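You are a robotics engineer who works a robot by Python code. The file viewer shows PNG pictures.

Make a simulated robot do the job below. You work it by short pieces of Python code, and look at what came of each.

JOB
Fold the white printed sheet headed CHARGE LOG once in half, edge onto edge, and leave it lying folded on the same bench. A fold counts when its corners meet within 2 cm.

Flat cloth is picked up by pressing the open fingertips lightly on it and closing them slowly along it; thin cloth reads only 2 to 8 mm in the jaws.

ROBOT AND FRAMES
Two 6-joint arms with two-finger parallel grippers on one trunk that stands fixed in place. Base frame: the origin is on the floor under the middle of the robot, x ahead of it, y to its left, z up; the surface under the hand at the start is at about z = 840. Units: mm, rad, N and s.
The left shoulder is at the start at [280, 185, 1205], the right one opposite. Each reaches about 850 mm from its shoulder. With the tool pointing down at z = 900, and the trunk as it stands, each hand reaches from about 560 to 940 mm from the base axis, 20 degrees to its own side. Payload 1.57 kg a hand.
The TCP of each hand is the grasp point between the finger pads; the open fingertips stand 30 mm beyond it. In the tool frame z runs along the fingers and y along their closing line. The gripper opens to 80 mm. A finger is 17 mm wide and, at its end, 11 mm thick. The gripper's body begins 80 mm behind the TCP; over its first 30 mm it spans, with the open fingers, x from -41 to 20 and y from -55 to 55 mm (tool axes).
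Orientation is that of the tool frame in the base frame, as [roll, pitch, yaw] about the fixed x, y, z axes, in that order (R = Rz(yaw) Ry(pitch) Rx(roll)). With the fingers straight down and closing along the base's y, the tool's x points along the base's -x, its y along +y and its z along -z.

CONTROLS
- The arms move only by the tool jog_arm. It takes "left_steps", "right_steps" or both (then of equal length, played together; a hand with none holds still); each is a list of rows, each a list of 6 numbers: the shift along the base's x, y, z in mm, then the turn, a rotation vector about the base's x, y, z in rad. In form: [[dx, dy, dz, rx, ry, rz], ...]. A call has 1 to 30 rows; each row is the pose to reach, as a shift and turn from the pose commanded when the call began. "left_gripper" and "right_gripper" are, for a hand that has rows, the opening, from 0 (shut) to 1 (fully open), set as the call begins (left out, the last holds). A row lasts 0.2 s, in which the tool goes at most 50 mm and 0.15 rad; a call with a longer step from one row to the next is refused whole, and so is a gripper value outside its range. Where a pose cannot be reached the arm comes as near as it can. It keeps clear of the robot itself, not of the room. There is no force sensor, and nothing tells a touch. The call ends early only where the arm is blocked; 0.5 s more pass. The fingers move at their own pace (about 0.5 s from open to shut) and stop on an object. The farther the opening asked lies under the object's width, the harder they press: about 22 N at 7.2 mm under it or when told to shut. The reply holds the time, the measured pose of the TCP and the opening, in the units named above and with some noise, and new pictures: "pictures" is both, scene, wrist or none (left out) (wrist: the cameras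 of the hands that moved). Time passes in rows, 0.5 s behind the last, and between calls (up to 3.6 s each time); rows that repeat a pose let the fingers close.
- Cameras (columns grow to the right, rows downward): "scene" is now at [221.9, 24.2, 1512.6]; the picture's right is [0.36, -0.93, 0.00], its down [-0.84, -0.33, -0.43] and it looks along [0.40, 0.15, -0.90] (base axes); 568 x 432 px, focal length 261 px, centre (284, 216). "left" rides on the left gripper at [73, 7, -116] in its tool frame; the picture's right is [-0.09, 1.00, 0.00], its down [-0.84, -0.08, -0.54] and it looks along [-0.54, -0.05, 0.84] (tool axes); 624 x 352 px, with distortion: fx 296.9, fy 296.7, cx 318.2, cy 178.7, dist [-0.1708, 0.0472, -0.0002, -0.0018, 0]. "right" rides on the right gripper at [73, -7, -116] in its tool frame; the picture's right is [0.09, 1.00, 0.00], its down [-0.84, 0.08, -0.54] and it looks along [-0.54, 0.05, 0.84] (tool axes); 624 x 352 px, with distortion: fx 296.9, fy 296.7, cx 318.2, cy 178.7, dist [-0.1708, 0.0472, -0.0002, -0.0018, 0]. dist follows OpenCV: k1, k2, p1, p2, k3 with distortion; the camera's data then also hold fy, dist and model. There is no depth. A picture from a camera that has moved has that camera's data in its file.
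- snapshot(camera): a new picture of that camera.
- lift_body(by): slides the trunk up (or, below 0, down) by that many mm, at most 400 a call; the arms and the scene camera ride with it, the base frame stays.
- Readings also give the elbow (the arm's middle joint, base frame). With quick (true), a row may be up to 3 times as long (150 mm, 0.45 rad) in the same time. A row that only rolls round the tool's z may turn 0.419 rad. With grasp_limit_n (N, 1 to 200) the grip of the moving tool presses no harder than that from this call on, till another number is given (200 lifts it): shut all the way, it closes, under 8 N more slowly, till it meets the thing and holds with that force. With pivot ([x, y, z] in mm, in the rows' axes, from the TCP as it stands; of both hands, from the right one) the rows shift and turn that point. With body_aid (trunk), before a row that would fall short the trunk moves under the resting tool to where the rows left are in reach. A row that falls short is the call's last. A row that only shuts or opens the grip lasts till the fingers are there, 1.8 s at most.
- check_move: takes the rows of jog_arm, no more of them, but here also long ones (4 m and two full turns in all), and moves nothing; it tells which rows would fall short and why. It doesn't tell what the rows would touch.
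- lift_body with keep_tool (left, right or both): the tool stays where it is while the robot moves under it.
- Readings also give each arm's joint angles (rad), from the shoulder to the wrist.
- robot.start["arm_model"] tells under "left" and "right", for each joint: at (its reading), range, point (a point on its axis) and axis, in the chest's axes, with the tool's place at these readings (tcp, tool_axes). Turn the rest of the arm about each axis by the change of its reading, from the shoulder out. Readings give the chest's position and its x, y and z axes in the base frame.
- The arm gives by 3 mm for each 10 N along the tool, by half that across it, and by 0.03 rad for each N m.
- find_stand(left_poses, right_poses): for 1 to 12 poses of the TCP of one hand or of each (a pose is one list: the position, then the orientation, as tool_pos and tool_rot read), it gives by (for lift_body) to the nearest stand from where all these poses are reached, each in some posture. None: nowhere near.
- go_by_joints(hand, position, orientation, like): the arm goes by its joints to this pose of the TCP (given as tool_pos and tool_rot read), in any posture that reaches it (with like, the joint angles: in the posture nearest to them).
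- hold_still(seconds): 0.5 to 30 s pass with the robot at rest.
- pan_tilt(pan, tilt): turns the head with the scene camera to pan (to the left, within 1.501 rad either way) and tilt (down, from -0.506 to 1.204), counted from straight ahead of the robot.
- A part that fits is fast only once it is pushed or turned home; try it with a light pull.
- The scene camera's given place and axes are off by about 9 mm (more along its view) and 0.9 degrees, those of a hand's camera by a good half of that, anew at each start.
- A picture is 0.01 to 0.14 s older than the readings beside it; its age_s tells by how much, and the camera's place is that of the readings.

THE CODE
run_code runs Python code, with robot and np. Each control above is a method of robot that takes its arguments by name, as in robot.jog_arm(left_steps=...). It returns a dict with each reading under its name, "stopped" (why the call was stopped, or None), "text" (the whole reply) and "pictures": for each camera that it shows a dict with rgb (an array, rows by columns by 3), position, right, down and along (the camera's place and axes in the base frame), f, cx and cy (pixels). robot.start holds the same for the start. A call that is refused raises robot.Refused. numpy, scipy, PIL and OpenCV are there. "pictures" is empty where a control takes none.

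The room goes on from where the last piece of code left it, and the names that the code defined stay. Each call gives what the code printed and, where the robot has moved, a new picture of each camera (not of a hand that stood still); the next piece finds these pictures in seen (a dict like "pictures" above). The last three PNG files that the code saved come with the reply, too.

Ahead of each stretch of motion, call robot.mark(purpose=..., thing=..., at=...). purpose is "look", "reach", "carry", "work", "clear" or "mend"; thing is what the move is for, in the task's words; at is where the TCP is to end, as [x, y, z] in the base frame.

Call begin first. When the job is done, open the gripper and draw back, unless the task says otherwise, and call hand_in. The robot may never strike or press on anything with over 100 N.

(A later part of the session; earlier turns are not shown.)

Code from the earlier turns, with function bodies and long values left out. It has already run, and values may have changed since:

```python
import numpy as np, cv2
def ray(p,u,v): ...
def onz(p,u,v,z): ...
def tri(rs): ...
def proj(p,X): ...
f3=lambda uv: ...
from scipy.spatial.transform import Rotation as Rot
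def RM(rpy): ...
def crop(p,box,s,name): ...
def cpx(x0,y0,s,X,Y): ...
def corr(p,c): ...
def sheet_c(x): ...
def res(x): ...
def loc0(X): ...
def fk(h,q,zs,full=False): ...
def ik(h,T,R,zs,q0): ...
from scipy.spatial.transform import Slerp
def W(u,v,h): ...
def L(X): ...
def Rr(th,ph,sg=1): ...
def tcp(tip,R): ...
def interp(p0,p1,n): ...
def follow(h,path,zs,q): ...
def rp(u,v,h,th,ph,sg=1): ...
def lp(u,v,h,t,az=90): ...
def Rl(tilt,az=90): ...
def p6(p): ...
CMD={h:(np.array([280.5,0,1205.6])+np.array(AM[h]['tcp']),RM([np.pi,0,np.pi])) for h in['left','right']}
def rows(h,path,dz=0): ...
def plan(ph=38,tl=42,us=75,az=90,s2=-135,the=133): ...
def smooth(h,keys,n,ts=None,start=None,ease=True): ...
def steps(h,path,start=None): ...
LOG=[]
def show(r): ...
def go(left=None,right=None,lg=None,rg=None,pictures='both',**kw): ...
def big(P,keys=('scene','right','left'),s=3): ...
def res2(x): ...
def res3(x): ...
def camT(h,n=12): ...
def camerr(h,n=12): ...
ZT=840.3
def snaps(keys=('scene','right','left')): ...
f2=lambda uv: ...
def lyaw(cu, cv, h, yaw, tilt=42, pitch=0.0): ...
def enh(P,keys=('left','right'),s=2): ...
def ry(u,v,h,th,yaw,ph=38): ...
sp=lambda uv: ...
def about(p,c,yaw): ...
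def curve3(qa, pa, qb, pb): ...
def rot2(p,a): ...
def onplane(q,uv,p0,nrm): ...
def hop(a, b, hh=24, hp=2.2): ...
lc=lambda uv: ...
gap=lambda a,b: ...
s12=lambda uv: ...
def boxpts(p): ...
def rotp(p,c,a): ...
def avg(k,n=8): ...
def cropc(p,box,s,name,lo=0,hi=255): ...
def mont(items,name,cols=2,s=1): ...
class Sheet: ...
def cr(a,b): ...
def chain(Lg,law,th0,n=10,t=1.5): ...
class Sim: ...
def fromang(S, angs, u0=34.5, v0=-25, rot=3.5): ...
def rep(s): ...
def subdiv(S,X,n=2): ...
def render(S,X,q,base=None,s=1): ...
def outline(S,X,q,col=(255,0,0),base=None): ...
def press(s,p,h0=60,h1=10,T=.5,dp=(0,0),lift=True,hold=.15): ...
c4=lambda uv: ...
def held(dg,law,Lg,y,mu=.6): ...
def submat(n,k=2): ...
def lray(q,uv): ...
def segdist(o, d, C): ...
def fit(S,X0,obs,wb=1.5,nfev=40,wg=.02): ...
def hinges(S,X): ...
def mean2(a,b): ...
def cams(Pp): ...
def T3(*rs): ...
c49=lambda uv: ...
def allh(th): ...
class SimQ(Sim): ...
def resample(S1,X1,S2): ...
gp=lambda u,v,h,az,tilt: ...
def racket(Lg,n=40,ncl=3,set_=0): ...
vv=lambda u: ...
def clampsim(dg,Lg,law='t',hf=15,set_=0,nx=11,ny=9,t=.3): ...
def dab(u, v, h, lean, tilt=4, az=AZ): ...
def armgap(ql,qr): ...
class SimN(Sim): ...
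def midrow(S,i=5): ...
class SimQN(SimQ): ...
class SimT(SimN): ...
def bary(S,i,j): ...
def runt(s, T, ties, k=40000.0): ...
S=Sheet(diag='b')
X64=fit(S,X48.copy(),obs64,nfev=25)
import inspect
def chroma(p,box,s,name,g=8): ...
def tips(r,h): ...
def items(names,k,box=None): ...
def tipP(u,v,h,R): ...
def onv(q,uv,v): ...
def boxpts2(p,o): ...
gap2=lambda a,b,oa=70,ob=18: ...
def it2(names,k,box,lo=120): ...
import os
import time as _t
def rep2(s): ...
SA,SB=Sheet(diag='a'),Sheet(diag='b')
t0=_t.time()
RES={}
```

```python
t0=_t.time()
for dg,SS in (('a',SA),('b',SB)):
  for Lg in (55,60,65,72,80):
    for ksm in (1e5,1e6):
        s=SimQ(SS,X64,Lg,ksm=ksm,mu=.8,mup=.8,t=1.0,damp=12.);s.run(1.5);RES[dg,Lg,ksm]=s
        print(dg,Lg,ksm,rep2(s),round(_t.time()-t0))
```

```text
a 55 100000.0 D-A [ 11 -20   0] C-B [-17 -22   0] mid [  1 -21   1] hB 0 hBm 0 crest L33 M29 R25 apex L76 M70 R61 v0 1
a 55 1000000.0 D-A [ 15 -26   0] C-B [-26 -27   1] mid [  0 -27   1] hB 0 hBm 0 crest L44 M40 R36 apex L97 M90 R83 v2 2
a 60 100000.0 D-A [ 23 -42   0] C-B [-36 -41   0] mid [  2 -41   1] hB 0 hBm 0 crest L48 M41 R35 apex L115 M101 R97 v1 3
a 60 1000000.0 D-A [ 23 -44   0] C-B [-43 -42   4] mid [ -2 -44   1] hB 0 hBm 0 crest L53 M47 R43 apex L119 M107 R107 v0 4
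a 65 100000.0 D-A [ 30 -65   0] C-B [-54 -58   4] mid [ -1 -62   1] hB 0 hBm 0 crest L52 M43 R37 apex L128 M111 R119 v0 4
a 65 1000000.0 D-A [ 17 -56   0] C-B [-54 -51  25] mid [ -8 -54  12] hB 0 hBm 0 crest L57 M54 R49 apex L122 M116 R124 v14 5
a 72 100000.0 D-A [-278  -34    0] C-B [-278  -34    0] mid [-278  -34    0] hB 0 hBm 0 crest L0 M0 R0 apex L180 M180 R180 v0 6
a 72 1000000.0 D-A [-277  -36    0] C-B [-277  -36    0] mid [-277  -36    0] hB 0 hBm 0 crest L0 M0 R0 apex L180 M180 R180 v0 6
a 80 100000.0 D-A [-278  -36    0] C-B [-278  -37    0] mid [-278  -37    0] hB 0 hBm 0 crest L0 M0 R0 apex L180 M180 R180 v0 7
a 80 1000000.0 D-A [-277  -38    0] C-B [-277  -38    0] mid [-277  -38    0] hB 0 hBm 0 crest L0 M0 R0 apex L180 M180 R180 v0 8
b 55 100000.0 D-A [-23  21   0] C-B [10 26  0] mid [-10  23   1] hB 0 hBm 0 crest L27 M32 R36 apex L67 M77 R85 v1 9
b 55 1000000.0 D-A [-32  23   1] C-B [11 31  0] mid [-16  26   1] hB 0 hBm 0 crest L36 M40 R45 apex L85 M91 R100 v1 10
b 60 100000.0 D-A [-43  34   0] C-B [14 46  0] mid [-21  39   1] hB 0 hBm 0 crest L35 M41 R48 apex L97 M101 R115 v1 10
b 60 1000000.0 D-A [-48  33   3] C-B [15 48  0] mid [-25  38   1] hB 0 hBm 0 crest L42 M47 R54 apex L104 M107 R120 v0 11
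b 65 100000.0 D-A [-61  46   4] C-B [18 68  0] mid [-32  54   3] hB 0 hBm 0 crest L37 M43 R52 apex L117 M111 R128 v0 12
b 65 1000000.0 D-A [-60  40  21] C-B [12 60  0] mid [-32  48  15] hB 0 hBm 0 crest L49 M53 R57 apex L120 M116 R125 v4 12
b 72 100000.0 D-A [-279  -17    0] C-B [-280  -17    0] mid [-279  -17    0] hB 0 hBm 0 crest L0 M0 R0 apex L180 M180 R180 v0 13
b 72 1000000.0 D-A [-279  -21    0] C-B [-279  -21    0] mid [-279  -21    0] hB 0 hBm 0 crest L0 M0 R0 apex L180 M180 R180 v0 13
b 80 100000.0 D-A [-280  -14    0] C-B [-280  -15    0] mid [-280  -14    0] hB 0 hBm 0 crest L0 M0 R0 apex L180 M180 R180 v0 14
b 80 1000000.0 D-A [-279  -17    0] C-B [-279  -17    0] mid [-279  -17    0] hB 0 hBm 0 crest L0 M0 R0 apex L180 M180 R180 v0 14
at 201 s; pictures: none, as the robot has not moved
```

```python
def flatfold(SS,t=1.0,op=0):
    X=np.zeros((11,9,3))
    for i in range(11):
        k=min(i,10-i);X[i,:,0]=40-k*SS.dx;X[i,:,1]=80-np.arange(9)*SS.dy
        X[i,:,2]=0 if i<5 else (t/2 if i==5 else t+op*np.sin(np.pi*k/5))
    return X.reshape(-1,3)
t0=_t.time()
for Lg in (55,60,65):
  for ksm in (1e5,1e6):
    for op in (0,8,16):
        s=SimQ(SB,flatfold(SB,1.0,op),Lg,ksm=ksm,mu=.8,mup=.8,t=1.0,damp=12.);s.run(1.5)
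        print(Lg,ksm,op,rep2(s),round(_t.time()-t0))
```

```text
55 100000.0 0 D-A [0 1 1] C-B [1 1 0] mid [0 1 1] hB 0 hBm 0 crest L0 M0 R0 apex L5 M6 R6 v0 1
55 100000.0 8 D-A [0 2 1] C-B [0 2 1] mid [0 2 1] hB 0 hBm 0 crest L0 M0 R0 apex L6 M7 R7 v0 1
55 100000.0 16 D-A [-1  4  0] C-B [0 4 1] mid [-1  4  1] hB 0 hBm 0 crest L0 M0 R0 apex L7 M8 R8 v0 2
55 1000000.0 0 D-A [0 0 1] C-B [0 0 1] mid [0 0 1] hB 0 hBm 0 crest L0 M0 R0 apex L2 M2 R2 v0 3
55 1000000.0 8 D-A [0 1 1] C-B [0 1 1] mid [0 1 1] hB 0 hBm 0 crest L0 M0 R0 apex L2 M2 R2 v0 5
55 1000000.0 16 D-A [0 1 1] C-B [0 1 1] mid [0 1 1] hB 0 hBm 0 crest L0 M0 R0 apex L2 M2 R2 v0 6
60 100000.0 0 D-A [0 2 1] C-B [1 2 1] mid [0 2 1] hB 0 hBm 0 crest L0 M0 R0 apex L7 M8 R9 v0 7
60 100000.0 8 D-A [-1  4  0] C-B [0 4 1] mid [0 4 1] hB 0 hBm 0 crest L0 M0 R0 apex L8 M10 R10 v0 7
60 100000.0 16 D-A [-2  6  0] C-B [1 6 0] mid [-1  6  1] hB 0 hBm 0 crest L0 M0 R0 apex L10 M12 R11 v0 8
60 1000000.0 0 D-A [0 0 1] C-B [0 0 1] mid [0 0 1] hB 0 hBm 0 crest L0 M0 R0 apex L2 M2 R2 v0 9
60 1000000.0 8 D-A [0 1 1] C-B [0 1 1] mid [0 1 1] hB 0 hBm 0 crest L0 M0 R0 apex L2 M2 R2 v0 10
60 1000000.0 16 D-A [0 1 1] C-B [0 1 1] mid [0 1 1] hB 0 hBm 0 crest L0 M0 R0 apex L2 M2 R2 v0 11
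65 100000.0 0 D-A [-1  4  0] C-B [0 3 1] mid [0 4 1] hB 0 hBm 0 crest L0 M0 R0 apex L9 M11 R12 v1 12
65 100000.0 8 D-A [-1  5  0] C-B [0 5 1] mid [0 5 1] hB 0 hBm 0 crest L0 M0 R0 apex L11 M13 R13 v0 13
65 100000.0 16 D-A [-3 10  0] C-B [ 2 10  0] mid [-1 10  1] hB 0 hBm 0 crest L0 M0 R0 apex L15 M18 R17 v0 13
65 1000000.0 0 D-A [0 0 1] C-B [0 1 1] mid [0 0 1] hB 0 hBm 0 crest L0 M0 R0 apex L2 M2 R2 v0 14
65 1000000.0 8 D-A [0 1 1] C-B [0 1 1] mid [0 1 1] hB 0 hBm 0 crest L0 M0 R0 apex L2 M2 R2 v0 15
65 1000000.0 16 D-A [0 1 1] C-B [0 1 1] mid [0 1 1] hB 0 hBm 0 crest L0 M0 R0 apex L2 M2 R2 v0 17
at 201 s; pictures: none, as the robot has not moved
```

```python
t0=_t.time()
for Lg in (72,80,90,105):
  for ksm in (3e5,2e6):
    for op in (0,10):
        s=SimQ(SB,flatfold(SB,1.0,op),Lg,ksm=ksm,mu=.8,mup=.8,t=1.0,damp=12.);s.run(1.0)
        print(Lg,ksm,op,rep2(s),round(_t.time()-t0))
```

```text
72 300000.0 0 D-A [-1  2  0] C-B [0 2 1] mid [0 2 1] hB 0 hBm 0 crest L0 M0 R0 apex L5 M6 R6 v0 0
72 300000.0 10 D-A [-1  4  0] C-B [1 5 0] mid [0 4 1] hB 0 hBm 0 crest L0 M0 R0 apex L7 M7 R7 v0 1
72 2000000.0 0 D-A [0 0 1] C-B [0 0 1] mid [0 0 1] hB 0 hBm 0 crest L0 M0 R0 apex L2 M2 R2 v0 2
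72 2000000.0 10 D-A [0 1 1] C-B [0 1 1] mid [0 1 1] hB 0 hBm 0 crest L0 M0 R0 apex L2 M2 R2 v0 3
80 300000.0 0 D-A [-1  4  0] C-B [1 4 0] mid [0 4 1] hB 0 hBm 0 crest L0 M0 R0 apex L7 M9 R9 v0 3
80 300000.0 10 D-A [-280    1    0] C-B [-280    1    0] mid [-280    1    0] hB 0 hBm 0 crest L0 M0 R0 apex L180 M180 R180 v0 3
80 2000000.0 0 D-A [0 1 1] C-B [0 1 1] mid [0 1 1] hB 0 hBm 0 crest L0 M0 R0 apex L2 M2 R2 v0 4
80 2000000.0 10 D-A [-279    2    0] C-B [-279    2    0] mid [-279    2    0] hB 0 hBm 0 crest L0 M0 R0 apex L180 M180 R180 v0 5
90 300000.0 0 D-A [-2  8  0] C-B [2 8 1] mid [-1  8  1] hB 0 hBm 0 crest L0 M0 R0 apex L13 M14 R13 v0 6
90 300000.0 10 D-A [-280    2    0] C-B [-280    2    0] mid [-280    2    0] hB 0 hBm 0 crest L0 M0 R0 apex L180 M180 R180 v0 6
90 2000000.0 0 D-A [0 1 1] C-B [0 1 1] mid [0 1 1] hB 0 hBm 0 crest L1 M0 R0 apex L3 M3 R3 v0 7
90 2000000.0 10 D-A [-279    3    0] C-B [-279    3    0] mid [-279    3    0] hB 0 hBm 0 crest L0 M0 R0 apex L180 M180 R180 v0 8
105 300000.0 0 D-A [-6 21  1] C-B [ 5 22  1] mid [-1 21  1] hB 0 hBm 0 crest L0 M0 R0 apex L29 M31 R30 v0 8
105 300000.0 10 D-A [-280    9    0] C-B [-279    8    0] mid [-280    9    0] hB 0 hBm 0 crest L0 M0 R0 apex L180 M180 R180 v0 8
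105 2000000.0 0 D-A [0 2 1] C-B [0 2 1] mid [0 2 1] hB 0 hBm 0 crest L1 M1 R0 apex L3 M4 R3 v0 9
105 2000000.0 10 D-A [-279   19    0] C-B [-279   19    0] mid [-279   19    0] hB 0 hBm 0 crest L0 M0 R0 apex L180 M180 R180 v0 10
at 201 s; pictures: none, as the robot has not moved
```

```python
hov=gp(-62,-80,62,0,9)
out1=gp(-36,-133,13,-90,60);out2=gp(-36,-168,25,-90,60)
Rm=Slerp([0,1],Rot.from_matrix([out2[1],hov[1]]))
pA=smooth('right',[out1,out2],5)
keysR=[tipP(-48,-188,62,Rm(0.28).as_matrix()),tipP(-68,-160,84,Rm(0.62).as_matrix()),tipP(-70,-110,76,Rm(0.9).as_matrix()),hov]
pB=smooth('right',keysR,16,start=out2)
print(steps('right',pA),steps('right',pB,start=out2))
qs=follow('right',pA+pB,1272.8,LOG[-1]['right_joint angles'])
print('ik',max(e for q,e in qs),'arm',min(armgap(LOG[-1]['left_joint angles'],q) for q,e in qs),'gap',[round(gap2(CMD['left'],p,70,64)) for p in pB])
for p in pB:
    pts=np.array([L(x) for x in boxpts2(p,64)]);m=(pts[:,1]>-143)&(pts[:,0]>-100)&(pts[:,0]<55)
    print(np.round(L(p[0]+30*p[1][:,2])),np.round(pts[m,2].min()) if m.any() else None,end=' | ')
# final places
fR=gp(-84.5,-80,0,0,9)
for vL,azL,tl in [(36,0,40),(38,0,45),(36,0,35)]:
    fL=gp(-86,vL,4.4,azL,tl);hL=gp(-66,vL,55,azL,tl)
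    ql,e=ik('left',*fL,1272.8,LOG[-1]['left_joint angles']);qr,e2=ik('right',*fR,1272.8,qs[-1][0])
    print('\n',vL,tl,'gap',round(gap2(fL,fR,50,64)),round(gap2(hL,fR,50,64)),round(gap(fL,fR)),'arm',round(armgap(ql,qr)),round(e,1),round(e2,1),np.round(ql,2),np.round(qr,2))
```

```text
(np.float64(11.291489396964192), 1.1602480918940653e-16) (np.float64(15.22266261290745), 0.1491508456653687)
ik 3.5002207715483327e-12 arm 166.83385751424626 gap [69, 74, 79, 84, 88, 88, 87, 86, 87, 77, 55, 33, 25, 31, 35, 36]
[ -37. -168.   31.] None | [ -40. -175.   39.] None | [ -43. -181.   47.] None | [ -46. -185.   55.] None | [ -48. -188.   62.] None | [ -51. -187.   69.] None | [ -56. -180.   77.] None | [ -63. -171.   82.] 90.0 | [ -68. -161.   84.] 85.0 | [ -70. -151.   83.] 84.0 | [ -71. -139.   81.] 82.0 | [ -71. -126.   79.] 79.0 | [ -70. -113.   77.] 76.0 | [ -70. -101.   73.] 70.0 | [-69. -89.  67.] 65.0 | [-68. -80.  62.] 60.0 | 
 36 40 gap 7 11 6 arm 151 0.0 0.0 [ 0.13  1.28  0.    2.08  0.84  0.53 -0.26] [-0.7   1.13  0.    1.93 -0.04  0.23 -0.02]

 38 45 gap 11 19 8 arm 162 0.0 0.0 [ 0.16  1.33  0.    2.    0.72  0.64 -0.18] [-0.7   1.13  0.    1.93 -0.04  0.23 -0.02]

 36 35 gap 6 9 6 arm 141 0.0 0.0 [ 0.09  1.25  0.    2.16  1.01  0.43 -0.39] [-0.7   1.13  0.    1.93 -0.04  0.23 -0.02]
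at 201 s; pictures: none, as the robot has not moved
```

```python
for vR,oR,vL,oL,tl in [(-90,52,42,44,40),(-90,52,42,44,46),(-90,52,42,44,52),(-86,58,40,48,50),(-94,46,44,42,46)]:
    fR=gp(-84.5,vR,0,0,9);fL=gp(-86,vL,4.4,0,tl);hL=gp(-66,vL,55,0,tl)
    ql,e=ik('left',*fL,1272.8,LOG[-1]['left_joint angles']);qr,e2=ik('right',*fR,1272.8,qs[-1][0])
    print(vR,vL,tl,'tips',vR-oR/2-5.5,vR+oR/2+5.5,vL-oL/2-5.5,vL+oL/2+5.5,'gap',round(gap2(fL,fR,oL,oR)),round(gap2(hL,fR,oL,oR)),'arm',round(armgap(ql,qr)),round(e,1),round(e2,1),'body low',round(min(L(x)[2] for x in boxpts2(fL,oL)[:420])))
hov=gp(-62,-90,62,0,9)
keysR=[tipP(-48,-188,62,Rm(0.28).as_matrix()),tipP(-70,-164,84,Rm(0.62).as_matrix()),tipP(-74,-118,76,Rm(0.9).as_matrix()),hov]
pB=smooth('right',keysR,17,start=out2)
print(steps('right',pB,start=out2),[round(gap2(CMD['left'],p,70,52)) for p in pB])
print(robot.check_move(right_steps=rows('right',pA+pB))['text'][:200])
```

```text
-90 42 40 tips -121.5 -58.5 14.5 69.5 gap 22 24 arm 163 0.0 0.0 body low 62
-90 42 46 tips -121.5 -58.5 14.5 69.5 gap 24 29 arm 175 0.0 0.0 body low 51
-90 42 52 tips -121.5 -58.5 14.5 69.5 gap 30 37 arm 187 0.0 0.0 body low 40
-86 40 50 tips -120.5 -51.5 10.5 69.5 gap 23 30 arm 178 0.0 0.0 body low 44
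-94 44 46 tips -122.5 -65.5 17.5 70.5 gap 29 34 arm 179 0.0 0.0 body low 51
(np.float64(13.573213797419202), 0.14028285762837134) [72, 76, 81, 87, 91, 93, 93, 93, 94, 93, 76, 56, 38, 31, 34, 36, 36]
every row is in reach
at 201 s; pictures: scene
```

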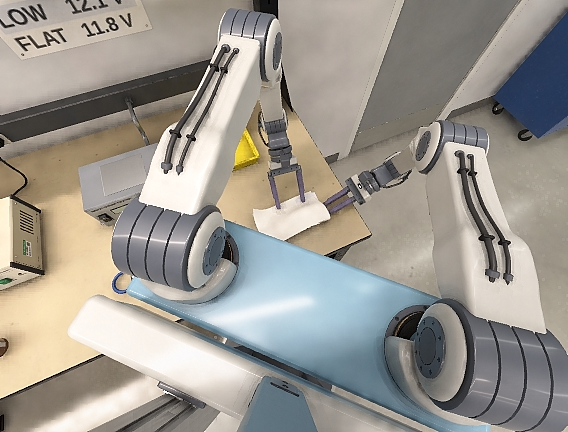

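```python
robot.mark(purpose='clear',thing='lower layer of the CHARGE LOG sheet',at=[float(x) for x in out2[0]])
r=go(right=pA,pictures=None)
robot.mark(purpose='reach',thing='right part of the fold of the CHARGE LOG sheet',at=[float(x) for x in hov[0]])
r=go(right=pB,rg=0.65,pictures=None)
P83={k:avg(k,10) for k in ('left','right','scene')}
enh(P83)
cropc(P83['scene'],(230,170,350,260),8,'scene.png')
```

```text
t 202.3 stopped None chest [279.8, -0.7, 1272.8]
left tip [ 20.04 -41.96   9.25] err [-0.93  1.58 -1.28] rot err mrad [0.6  1.83 1.22] open 70.0 q [0.108, 1.335, 0.0, 1.532, 0.445, 0.941, 0.182]
right tip [ -36.11 -161.69   26.47] err [0.04 0.27 1.4 ] rot err mrad [2.8  0.8  5.05] open 17.8 q [-0.056, 1.604, 0.0, 1.018, 0.735, 1.417, 0.396]
t 206.3 stopped None chest [279.8, -0.8, 1272.8]
left tip [ 19.97 -42.03   9.05] err [-1.    1.51 -1.48] rot err mrad [0.6  1.83 1.22] open 70.0 q [0.108, 1.335, 0.0, 1.531, 0.443, 0.941, 0.182]
right tip [-68.52 -90.21  60.67] err [-0.52 -0.26 -1.33] rot err mrad [ 1.57 -0.08 -1.19] open 52.0 q [-0.677, 0.976, 0.0, 1.937, -0.026, 0.384, -0.051]
at 206 s; pictures: scene, right, left.png, right.png, scene.png
```

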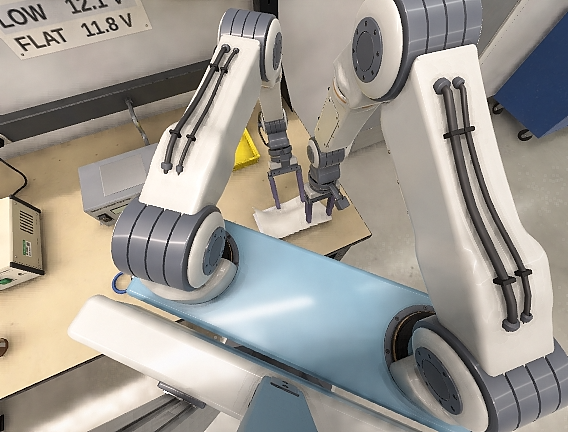

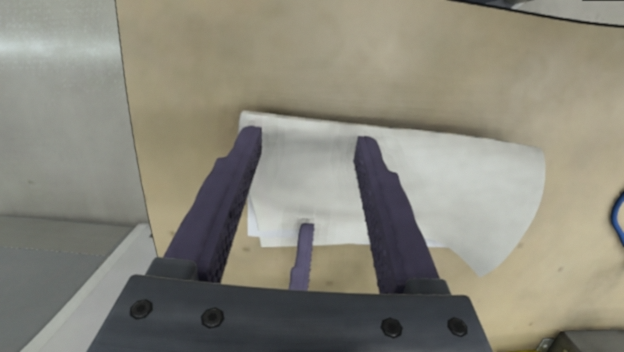

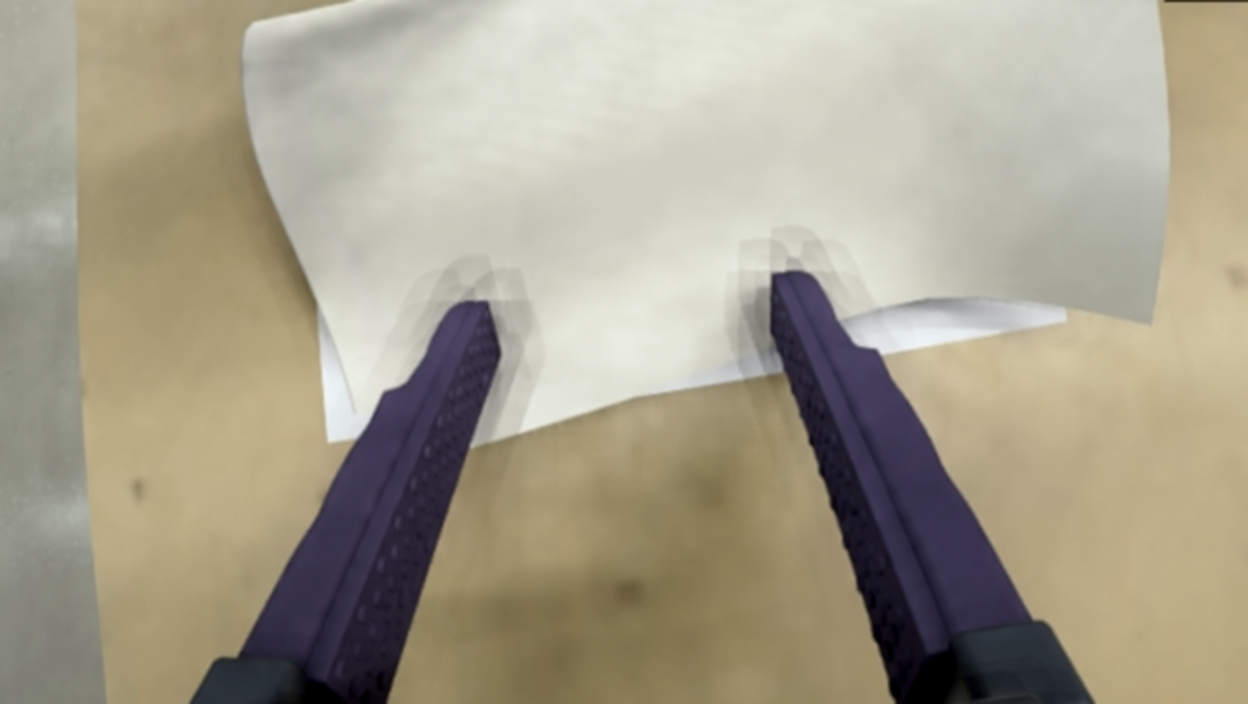

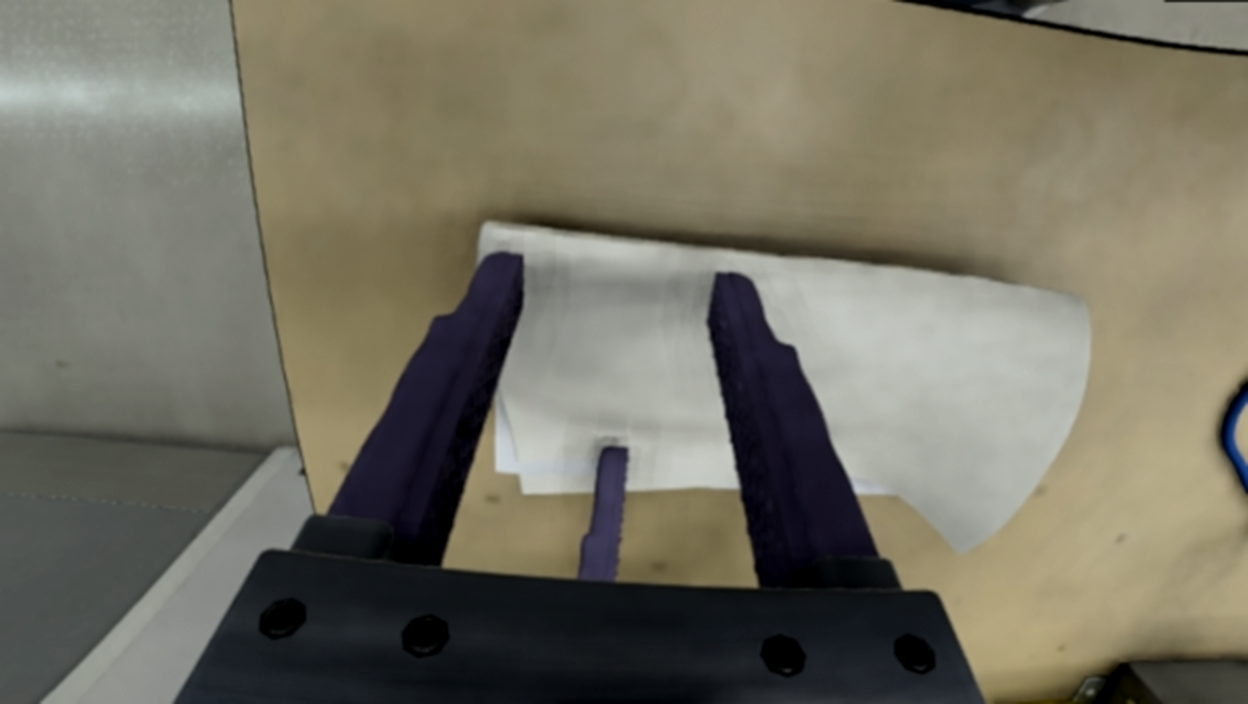

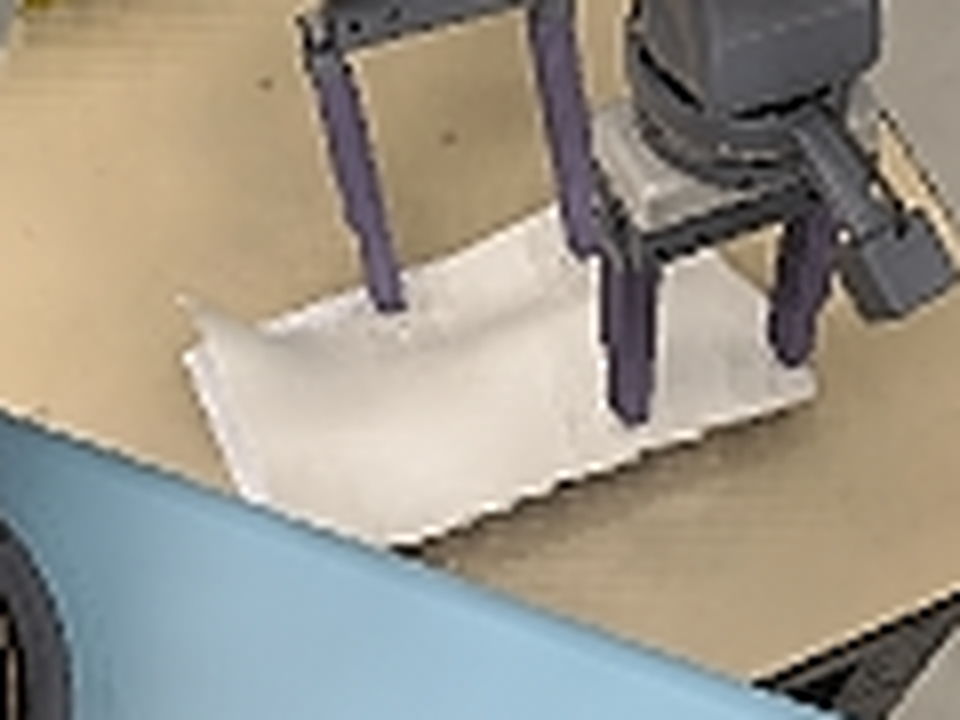

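```python
qL,qR,qS=cams(P83)
print('fold right end',T3((qL,f2((250,25))),(qR,f2((485,223)))))
print('B',np.round(L(onz(qL,*f2((328,442)),ZT+1)),1),'A',np.round(L(onz(qL,*f2((1067,321)),ZT+1)),1))
keys=[gp(-63,-90,40,0,9),gp(-72,-90,29,0,9),gp(-81,-90,15,0,9),gp(-85,-90,0.3,0,9)]
pR=smooth('right',keys,15)
pL=[CMD['left']]*6+smooth('left',[gp(30,-43,28,-4.5,40),gp(32,-20,62,-3,42)],9)
print(steps('right',pR),steps('left',pL),min(gap2(a,b,70,52) for a,b in zip(pL,pR)))
robot.mark(purpose='work',thing='fold of the CHARGE LOG sheet, right part',at=[float(x) for x in pR[-1][0]])
r=go(left=pL+[pL[-1]],right=pR+[pR[-1]],pictures=None)
P84={k:avg(k,10) for k in ('left','right','scene')}
enh(P84)
cropc(P84['scene'],(230,170,350,260),8,'scene.png')
```

```text
fold right end (array([ -76.3, -135.6,   30.6]), [0.9, 0.9])
B [  41.5 -136.4    1. ] A [41.6 77.5  1. ]
(np.float64(5.98095232777893), 9.974443821783877e-17) (np.float64(7.82933171248476), 0.009715650109896645) 33.855941532817674
t 209.7 stopped None chest [279.6, -0.7, 1273.0]
left tip [ 26.91 -18.88  60.53] err [ 0.93  0.79 -1.49] rot err mrad [1.97 0.86 1.69] open 70.0 q [0.176, 1.203, 0.0, 1.653, 0.414, 0.988, 0.171]
right tip [-90.55 -90.02   2.05] err [ 0.32 -0.05  1.77] rot err mrad [ 0.58 -4.08 -2.03] open 52.0 q [-0.672, 1.133, 0.0, 1.93, -0.049, 0.23, -0.031]
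at 210 s; pictures: scene, right, left, left.png, right.png, scene.png
```

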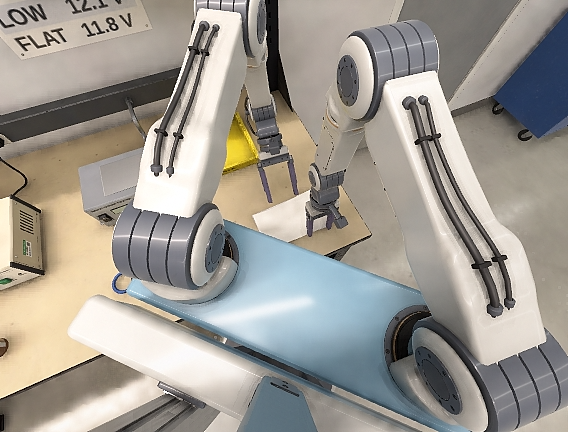

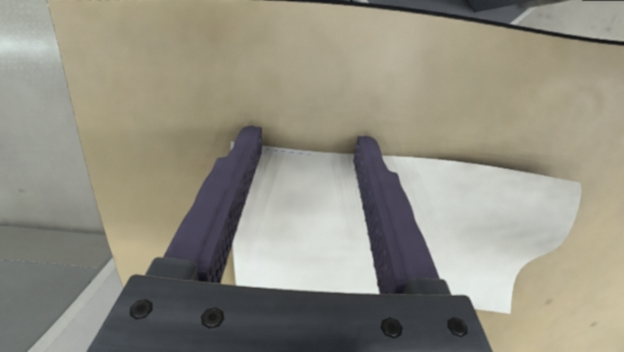

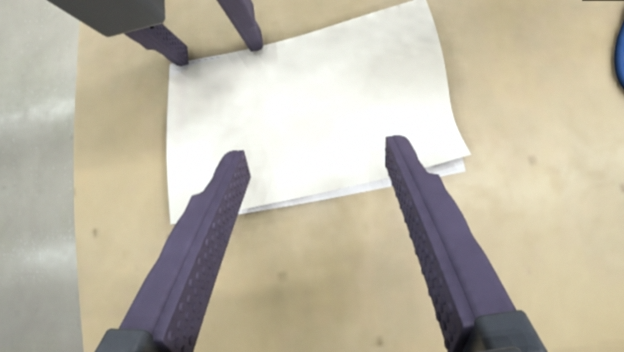

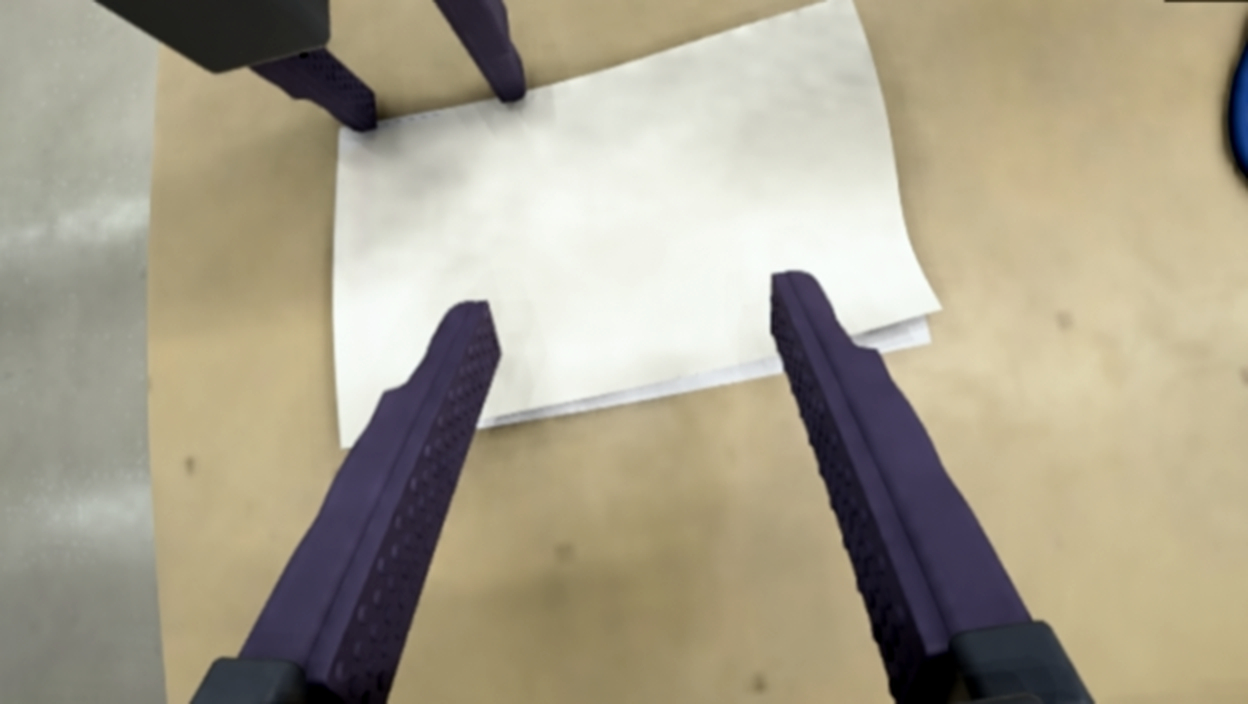

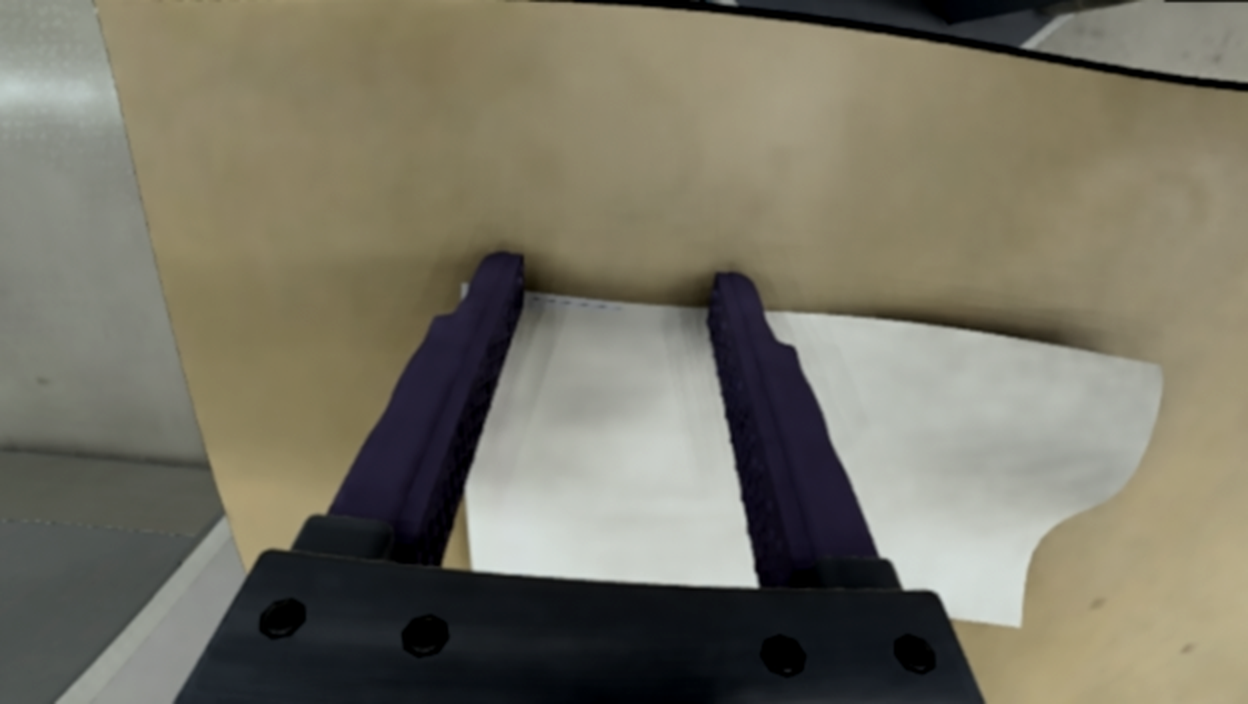

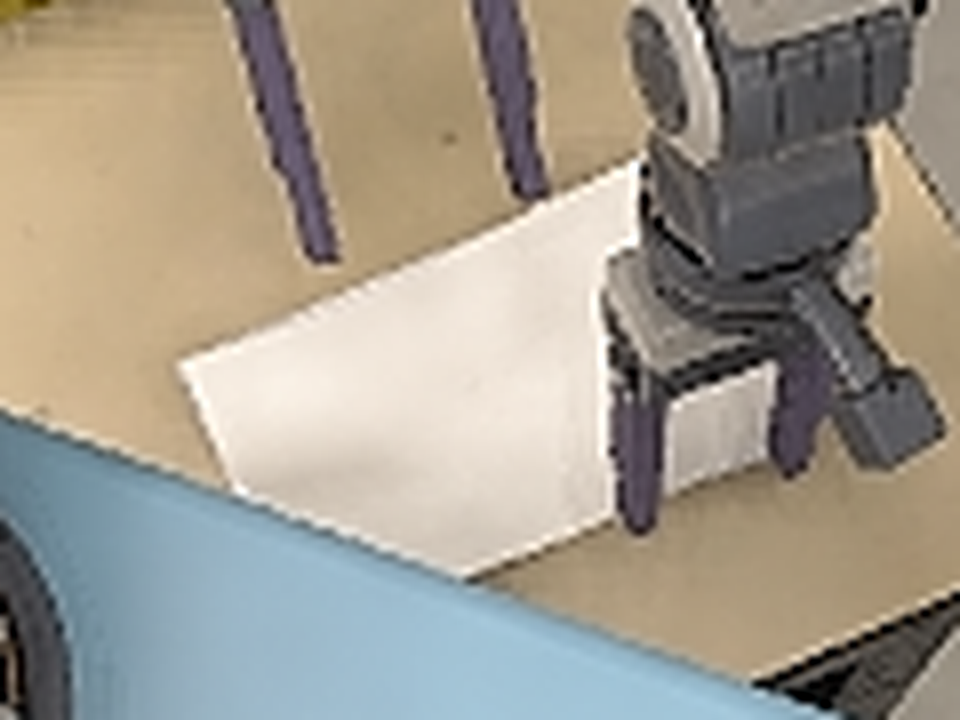

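```python
qL,qR,qS=cams(P84)
print('A',np.round(L(onz(qL,*f2((931,342)),ZT+1)),1),'C',np.round(L(onz(qL,*f2((342,448)),ZT+2)),1))
print('D',T3((qL,f2((942,308))),(qR,f2((1021,628)))),T3((qL,f2((942,308))),(qS,sp((176,365)))))
print('fold R corner',np.round(L(onz(qL,*f2((340,128)),ZT+1)),1),np.round(L(onz(qR,*f2((462,283)),ZT+1)),1))
pb=[f2(p) for p in [(770,310),(850,314),(920,321),(1000,334),(1080,349),(1159,365)]]
pa=[f2(p) for p in [(540,87),(600,71),(660,53),(720,33),(780,13),(815,3)]]
for x,e in curve3(qL,pa,qR,pb): print('fold',np.round(x,1),e)
pb=[f2(p) for p in [(1159,365),(1161,400),(1148,450),(1120,490),(1080,513),(1045,536),(1028,570),(1021,628)]]
pa=[f2(p) for p in [(854,2),(868,45),(882,95),(892,150),(901,205),(915,255),(930,287)]]
for x,e in curve3(qL,pa,qR,pb): print('left edge',np.round(x,1),e)
for p in [(480,429),(600,408),(700,389),(785,372)]: print('bot edge',np.round(L(onz(qL,*f2(p),ZT+1)),1))
cropc(P84['right'],(220,120,420,200),6,'a.png',70,230)
cropc(P84['left'],(150,0,490,240),3,'b.png',140,255)
```

```text
A [37.6 82.6  1. ] C [  47.4 -136.6    2. ]
D (array([29.4, 80. , 19.6]), [0.3, 0.3]) (array([28.7, 83.8, 14.1]), [0.8, 0.8])
fold R corner [ -86.5 -134.9    1. ] [ -85.9 -134.7    1. ]
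fold [-85.7 -46.3   2.9] 1.0
fold [-87.3 -22.5   3.7] 0.0
fold [-88.5   2.    7.8] 0.1
fold [-89.1  25.3  14. ] 0.1
fold [-89.5  47.7  20.9] 0.1
fold [-89.5  60.5  24.7] 0.0
left edge [-88.3  75.1  24.5] 0.2
left edge [-60.   69.8  37. ] 0.0
left edge [-44.   72.5  30.9] 0.0
left edge [-28.4  75.7  20.5] 0.1
left edge [-11.4  78.3  10.7] 0.0
left edge [ 7.  80.2  8.4] 0.0
left edge [20.2 80.8 13.2] 0.0
bot edge [ 46.5 -82.1   1. ]
bot edge [ 44.6 -38.    1. ]
bot edge [42.7 -2.4  1. ]
bot edge [40.9 28.   1. ]
at 210 s; pictures: a.png, b.png
```

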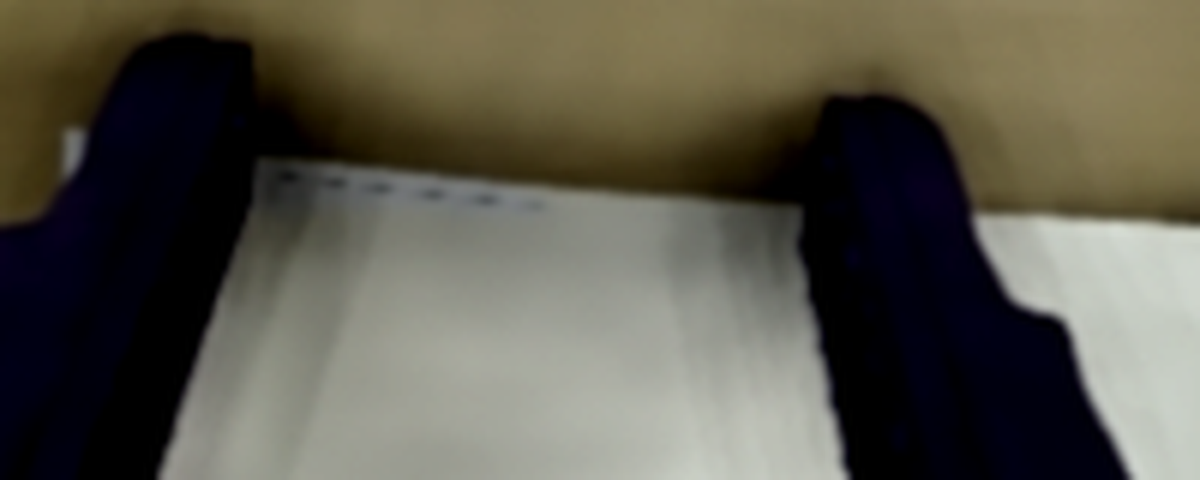

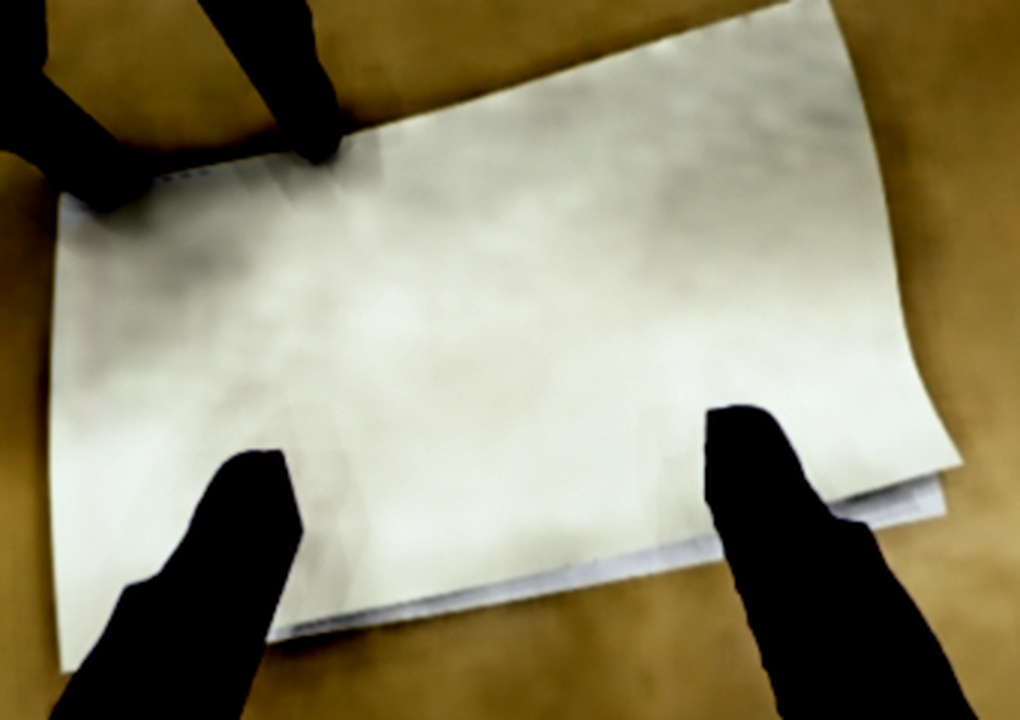

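```python
keys=[gp(5,28,68,0,46),gp(-50,42,62,2,50),gp(-78,42,42,3,50)]
p1=smooth('left',keys,9)
p2=smooth('left',[gp(-82,42,24,3,50),gp(-85.5,42,5.4,3,50)],9,start=p1[-1])
path=p1+p2+[p2[-1]]*2
qs=follow('left',path,1273,LOG[-1]['left_joint angles'])
g=[round(gap2(p,CMD['right'],70 if i<4 else 44,52)) for i,p in enumerate(path)]
print(steps('left',path),g,min(armgap(q,LOG[-1]['right_joint angles']) for q,e in qs))
if min(g)>=24:
    robot.mark(purpose='work',thing='fold of the CHARGE LOG sheet, left part',at=[float(x) for x in path[-1][0]])
    r=go(left=path,lg=0.55,pictures=None)
    P85={k:avg(k,10) for k in ('left','right','scene')}
    enh(P85)
    cropc(P85['scene'],(230,170,350,260),8,'scene.png')
```

```text
(np.float64(20.448478649036005), 0.03382011439741044) [57, 52, 45, 40, 46, 40, 40, 39, 32, 32, 32, 32, 31, 32, 31, 31, 31, 32, 32, 32] 184.60629224736775
t 213.8 stopped None chest [279.4, -0.7, 1273.1]
left tip [-90.68  41.6    8.02] err [ 0.89 -0.13  2.52] rot err mrad [ 0.16  4.35 -1.75] open 43.8 q [0.229, 1.375, 0.0, 1.936, 0.67, 0.74, -0.136]
right tip [-90.76 -90.1    2.05] err [ 0.12 -0.13  1.77] rot err mrad [ 0.58 -4.08 -2.03] open 52.0 q [-0.672, 1.133, 0.0, 1.932, -0.051, 0.229, -0.03]
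at 214 s; pictures: scene, left, left.png, right.png, scene.png
```

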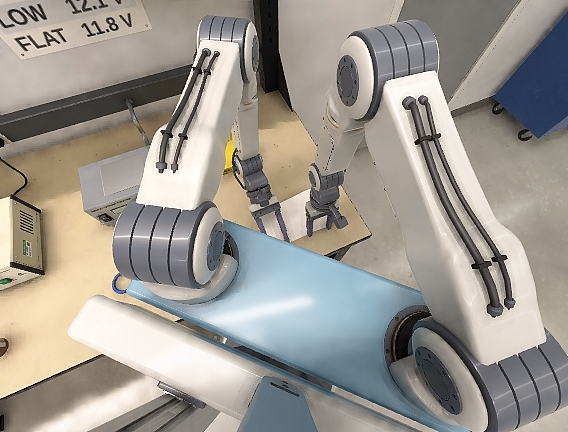

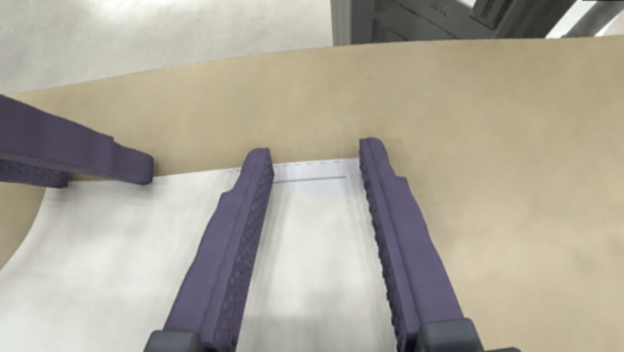

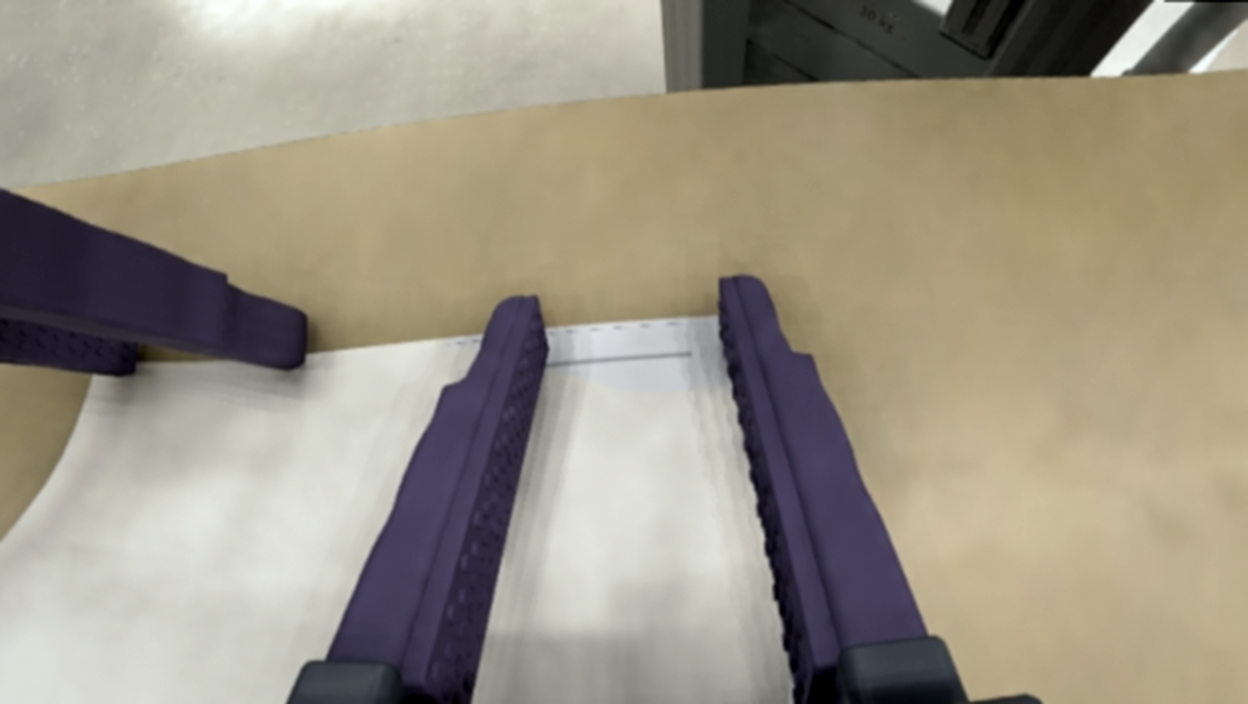

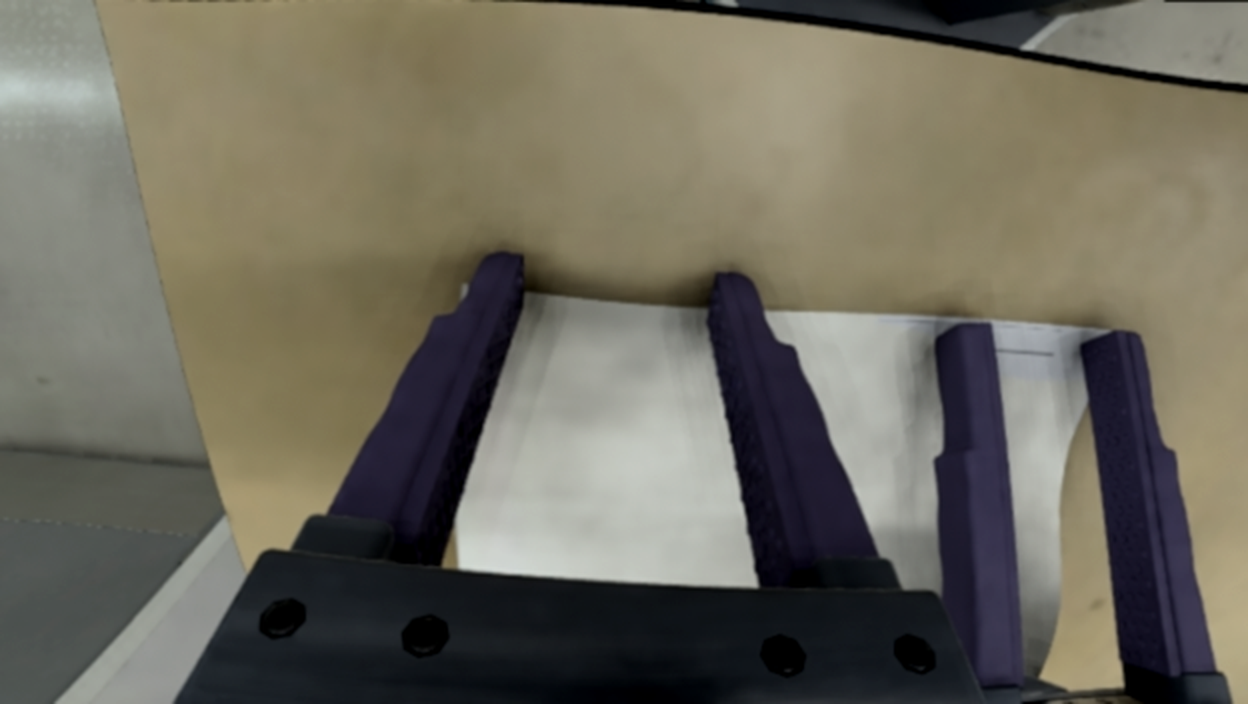

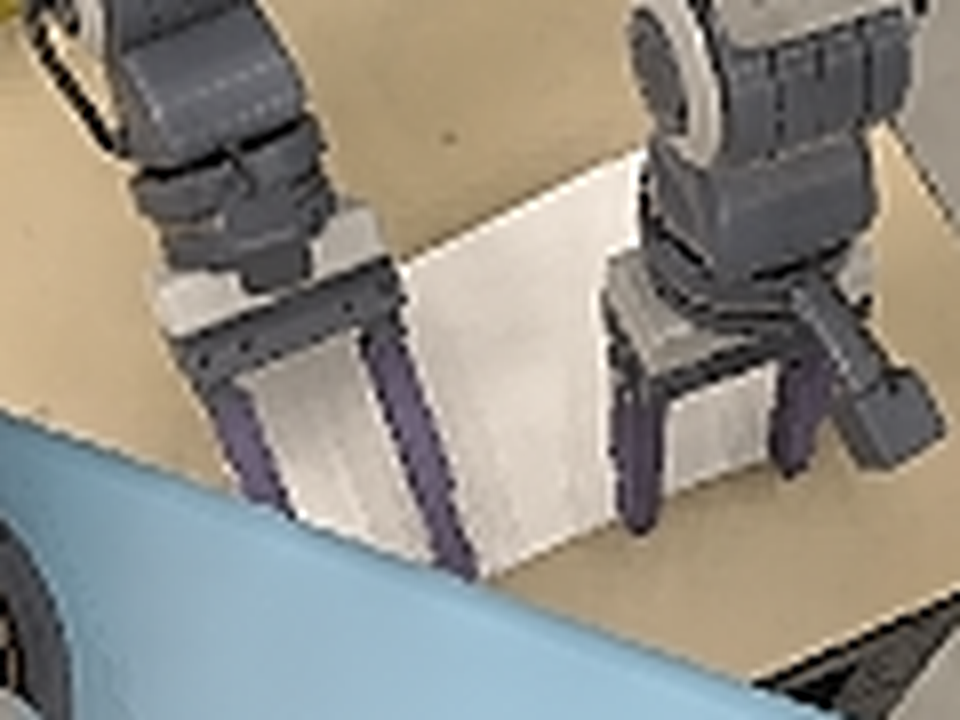

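```python
P85={k:avg(k,16) for k in ('left','right','scene')}
qL,qR,qS=cams(P85)
for p in [(93,376),(75,430),(50,480),(25,512),(0,543)]: print('right edge (left cam)',[onv(qL,f2(p),v) for v in(-135,-130)])
for p in [(456,530),(458,568)]: print('right edge (right cam)',[np.round(L(onz(qR,*f2(p),ZT+h)),1) for h in (2,15,30)])
for p in [(1086,410),(1068,455),(1060,520),(1060,600),(1050,655),(1040,677)]: print('left edge',[onv(qR,f2(p),v) for v in(80,76)])
for p in [(405,268),(520,208),(640,150)]: print('far edge',[np.round(L(onz(qS,*sp(p),ZT+h)),1) for h in (2,20,40)])
cropc(P85['right'],(440,140,624,352),5,'a.png',40,230)
cropc(P85['scene'],(245,170,335,250),11,'b.png',100,255)
cropc(P85['left'],(0,140,420,352),3,'c.png',120,250)
```

```text
right edge (left cam) [array([ -83.8, -135. ,   -0.5]), array([ -82.6, -130. ,    3.4])]
right edge (left cam) [array([ -65.6, -135. ,    1.1]), array([ -64.9, -130. ,    4.9])]
right edge (left cam) [array([ -49.6, -135. ,    4.8]), array([ -49.3, -130. ,    8.6])]
right edge (left cam) [array([ -40. , -135. ,    9.2]), array([ -39.9, -130. ,   12.9])]
right edge (left cam) [array([ -31.5, -135. ,   13. ]), array([ -31.7, -130. ,   16.5])]
right edge (right cam) [array([   4.7, -140. ,    2. ]), array([  -6.9, -136.1,   15. ]), array([ -20.4, -131.7,   30. ])]
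right edge (right cam) [array([  23.2, -140.3,    2. ]), array([  10.1, -136.5,   15. ]), array([  -5.1, -132. ,   30. ])]
left edge [array([-60. ,  80. ,   0.5]), array([-61.9,  76. ,   4.3])]
left edge [array([-41.5,  80. ,   1.4]), array([-43.8,  76. ,   5.2])]
left edge [array([-19. ,  80. ,  11.2]), array([-21.8,  76. ,  14.7])]
left edge [array([ 4.9, 80. , 27.9]), array([ 1.5, 76. , 31.1])]
left edge [array([24.8, 80. , 36.2]), array([21. , 76. , 39.2])]
left edge [array([35.6, 80. , 37.6]), array([31.5, 76. , 40.6])]
far edge [array([ 41.6, -15.7,   2. ]), array([ 32.8, -12.3,  20. ]), array([23. , -8.4, 40. ])]
far edge [array([ 49.8, -69.5,   2. ]), array([ 40.8, -64.8,  20. ]), array([ 30.8, -59.5,  40. ])]
far edge [array([  56.7, -126.5,    2. ]), array([  47.5, -120.3,   20. ]), array([  37.3, -113.5,   40. ])]
at 214 s; pictures: a.png, b.png, c.png
```

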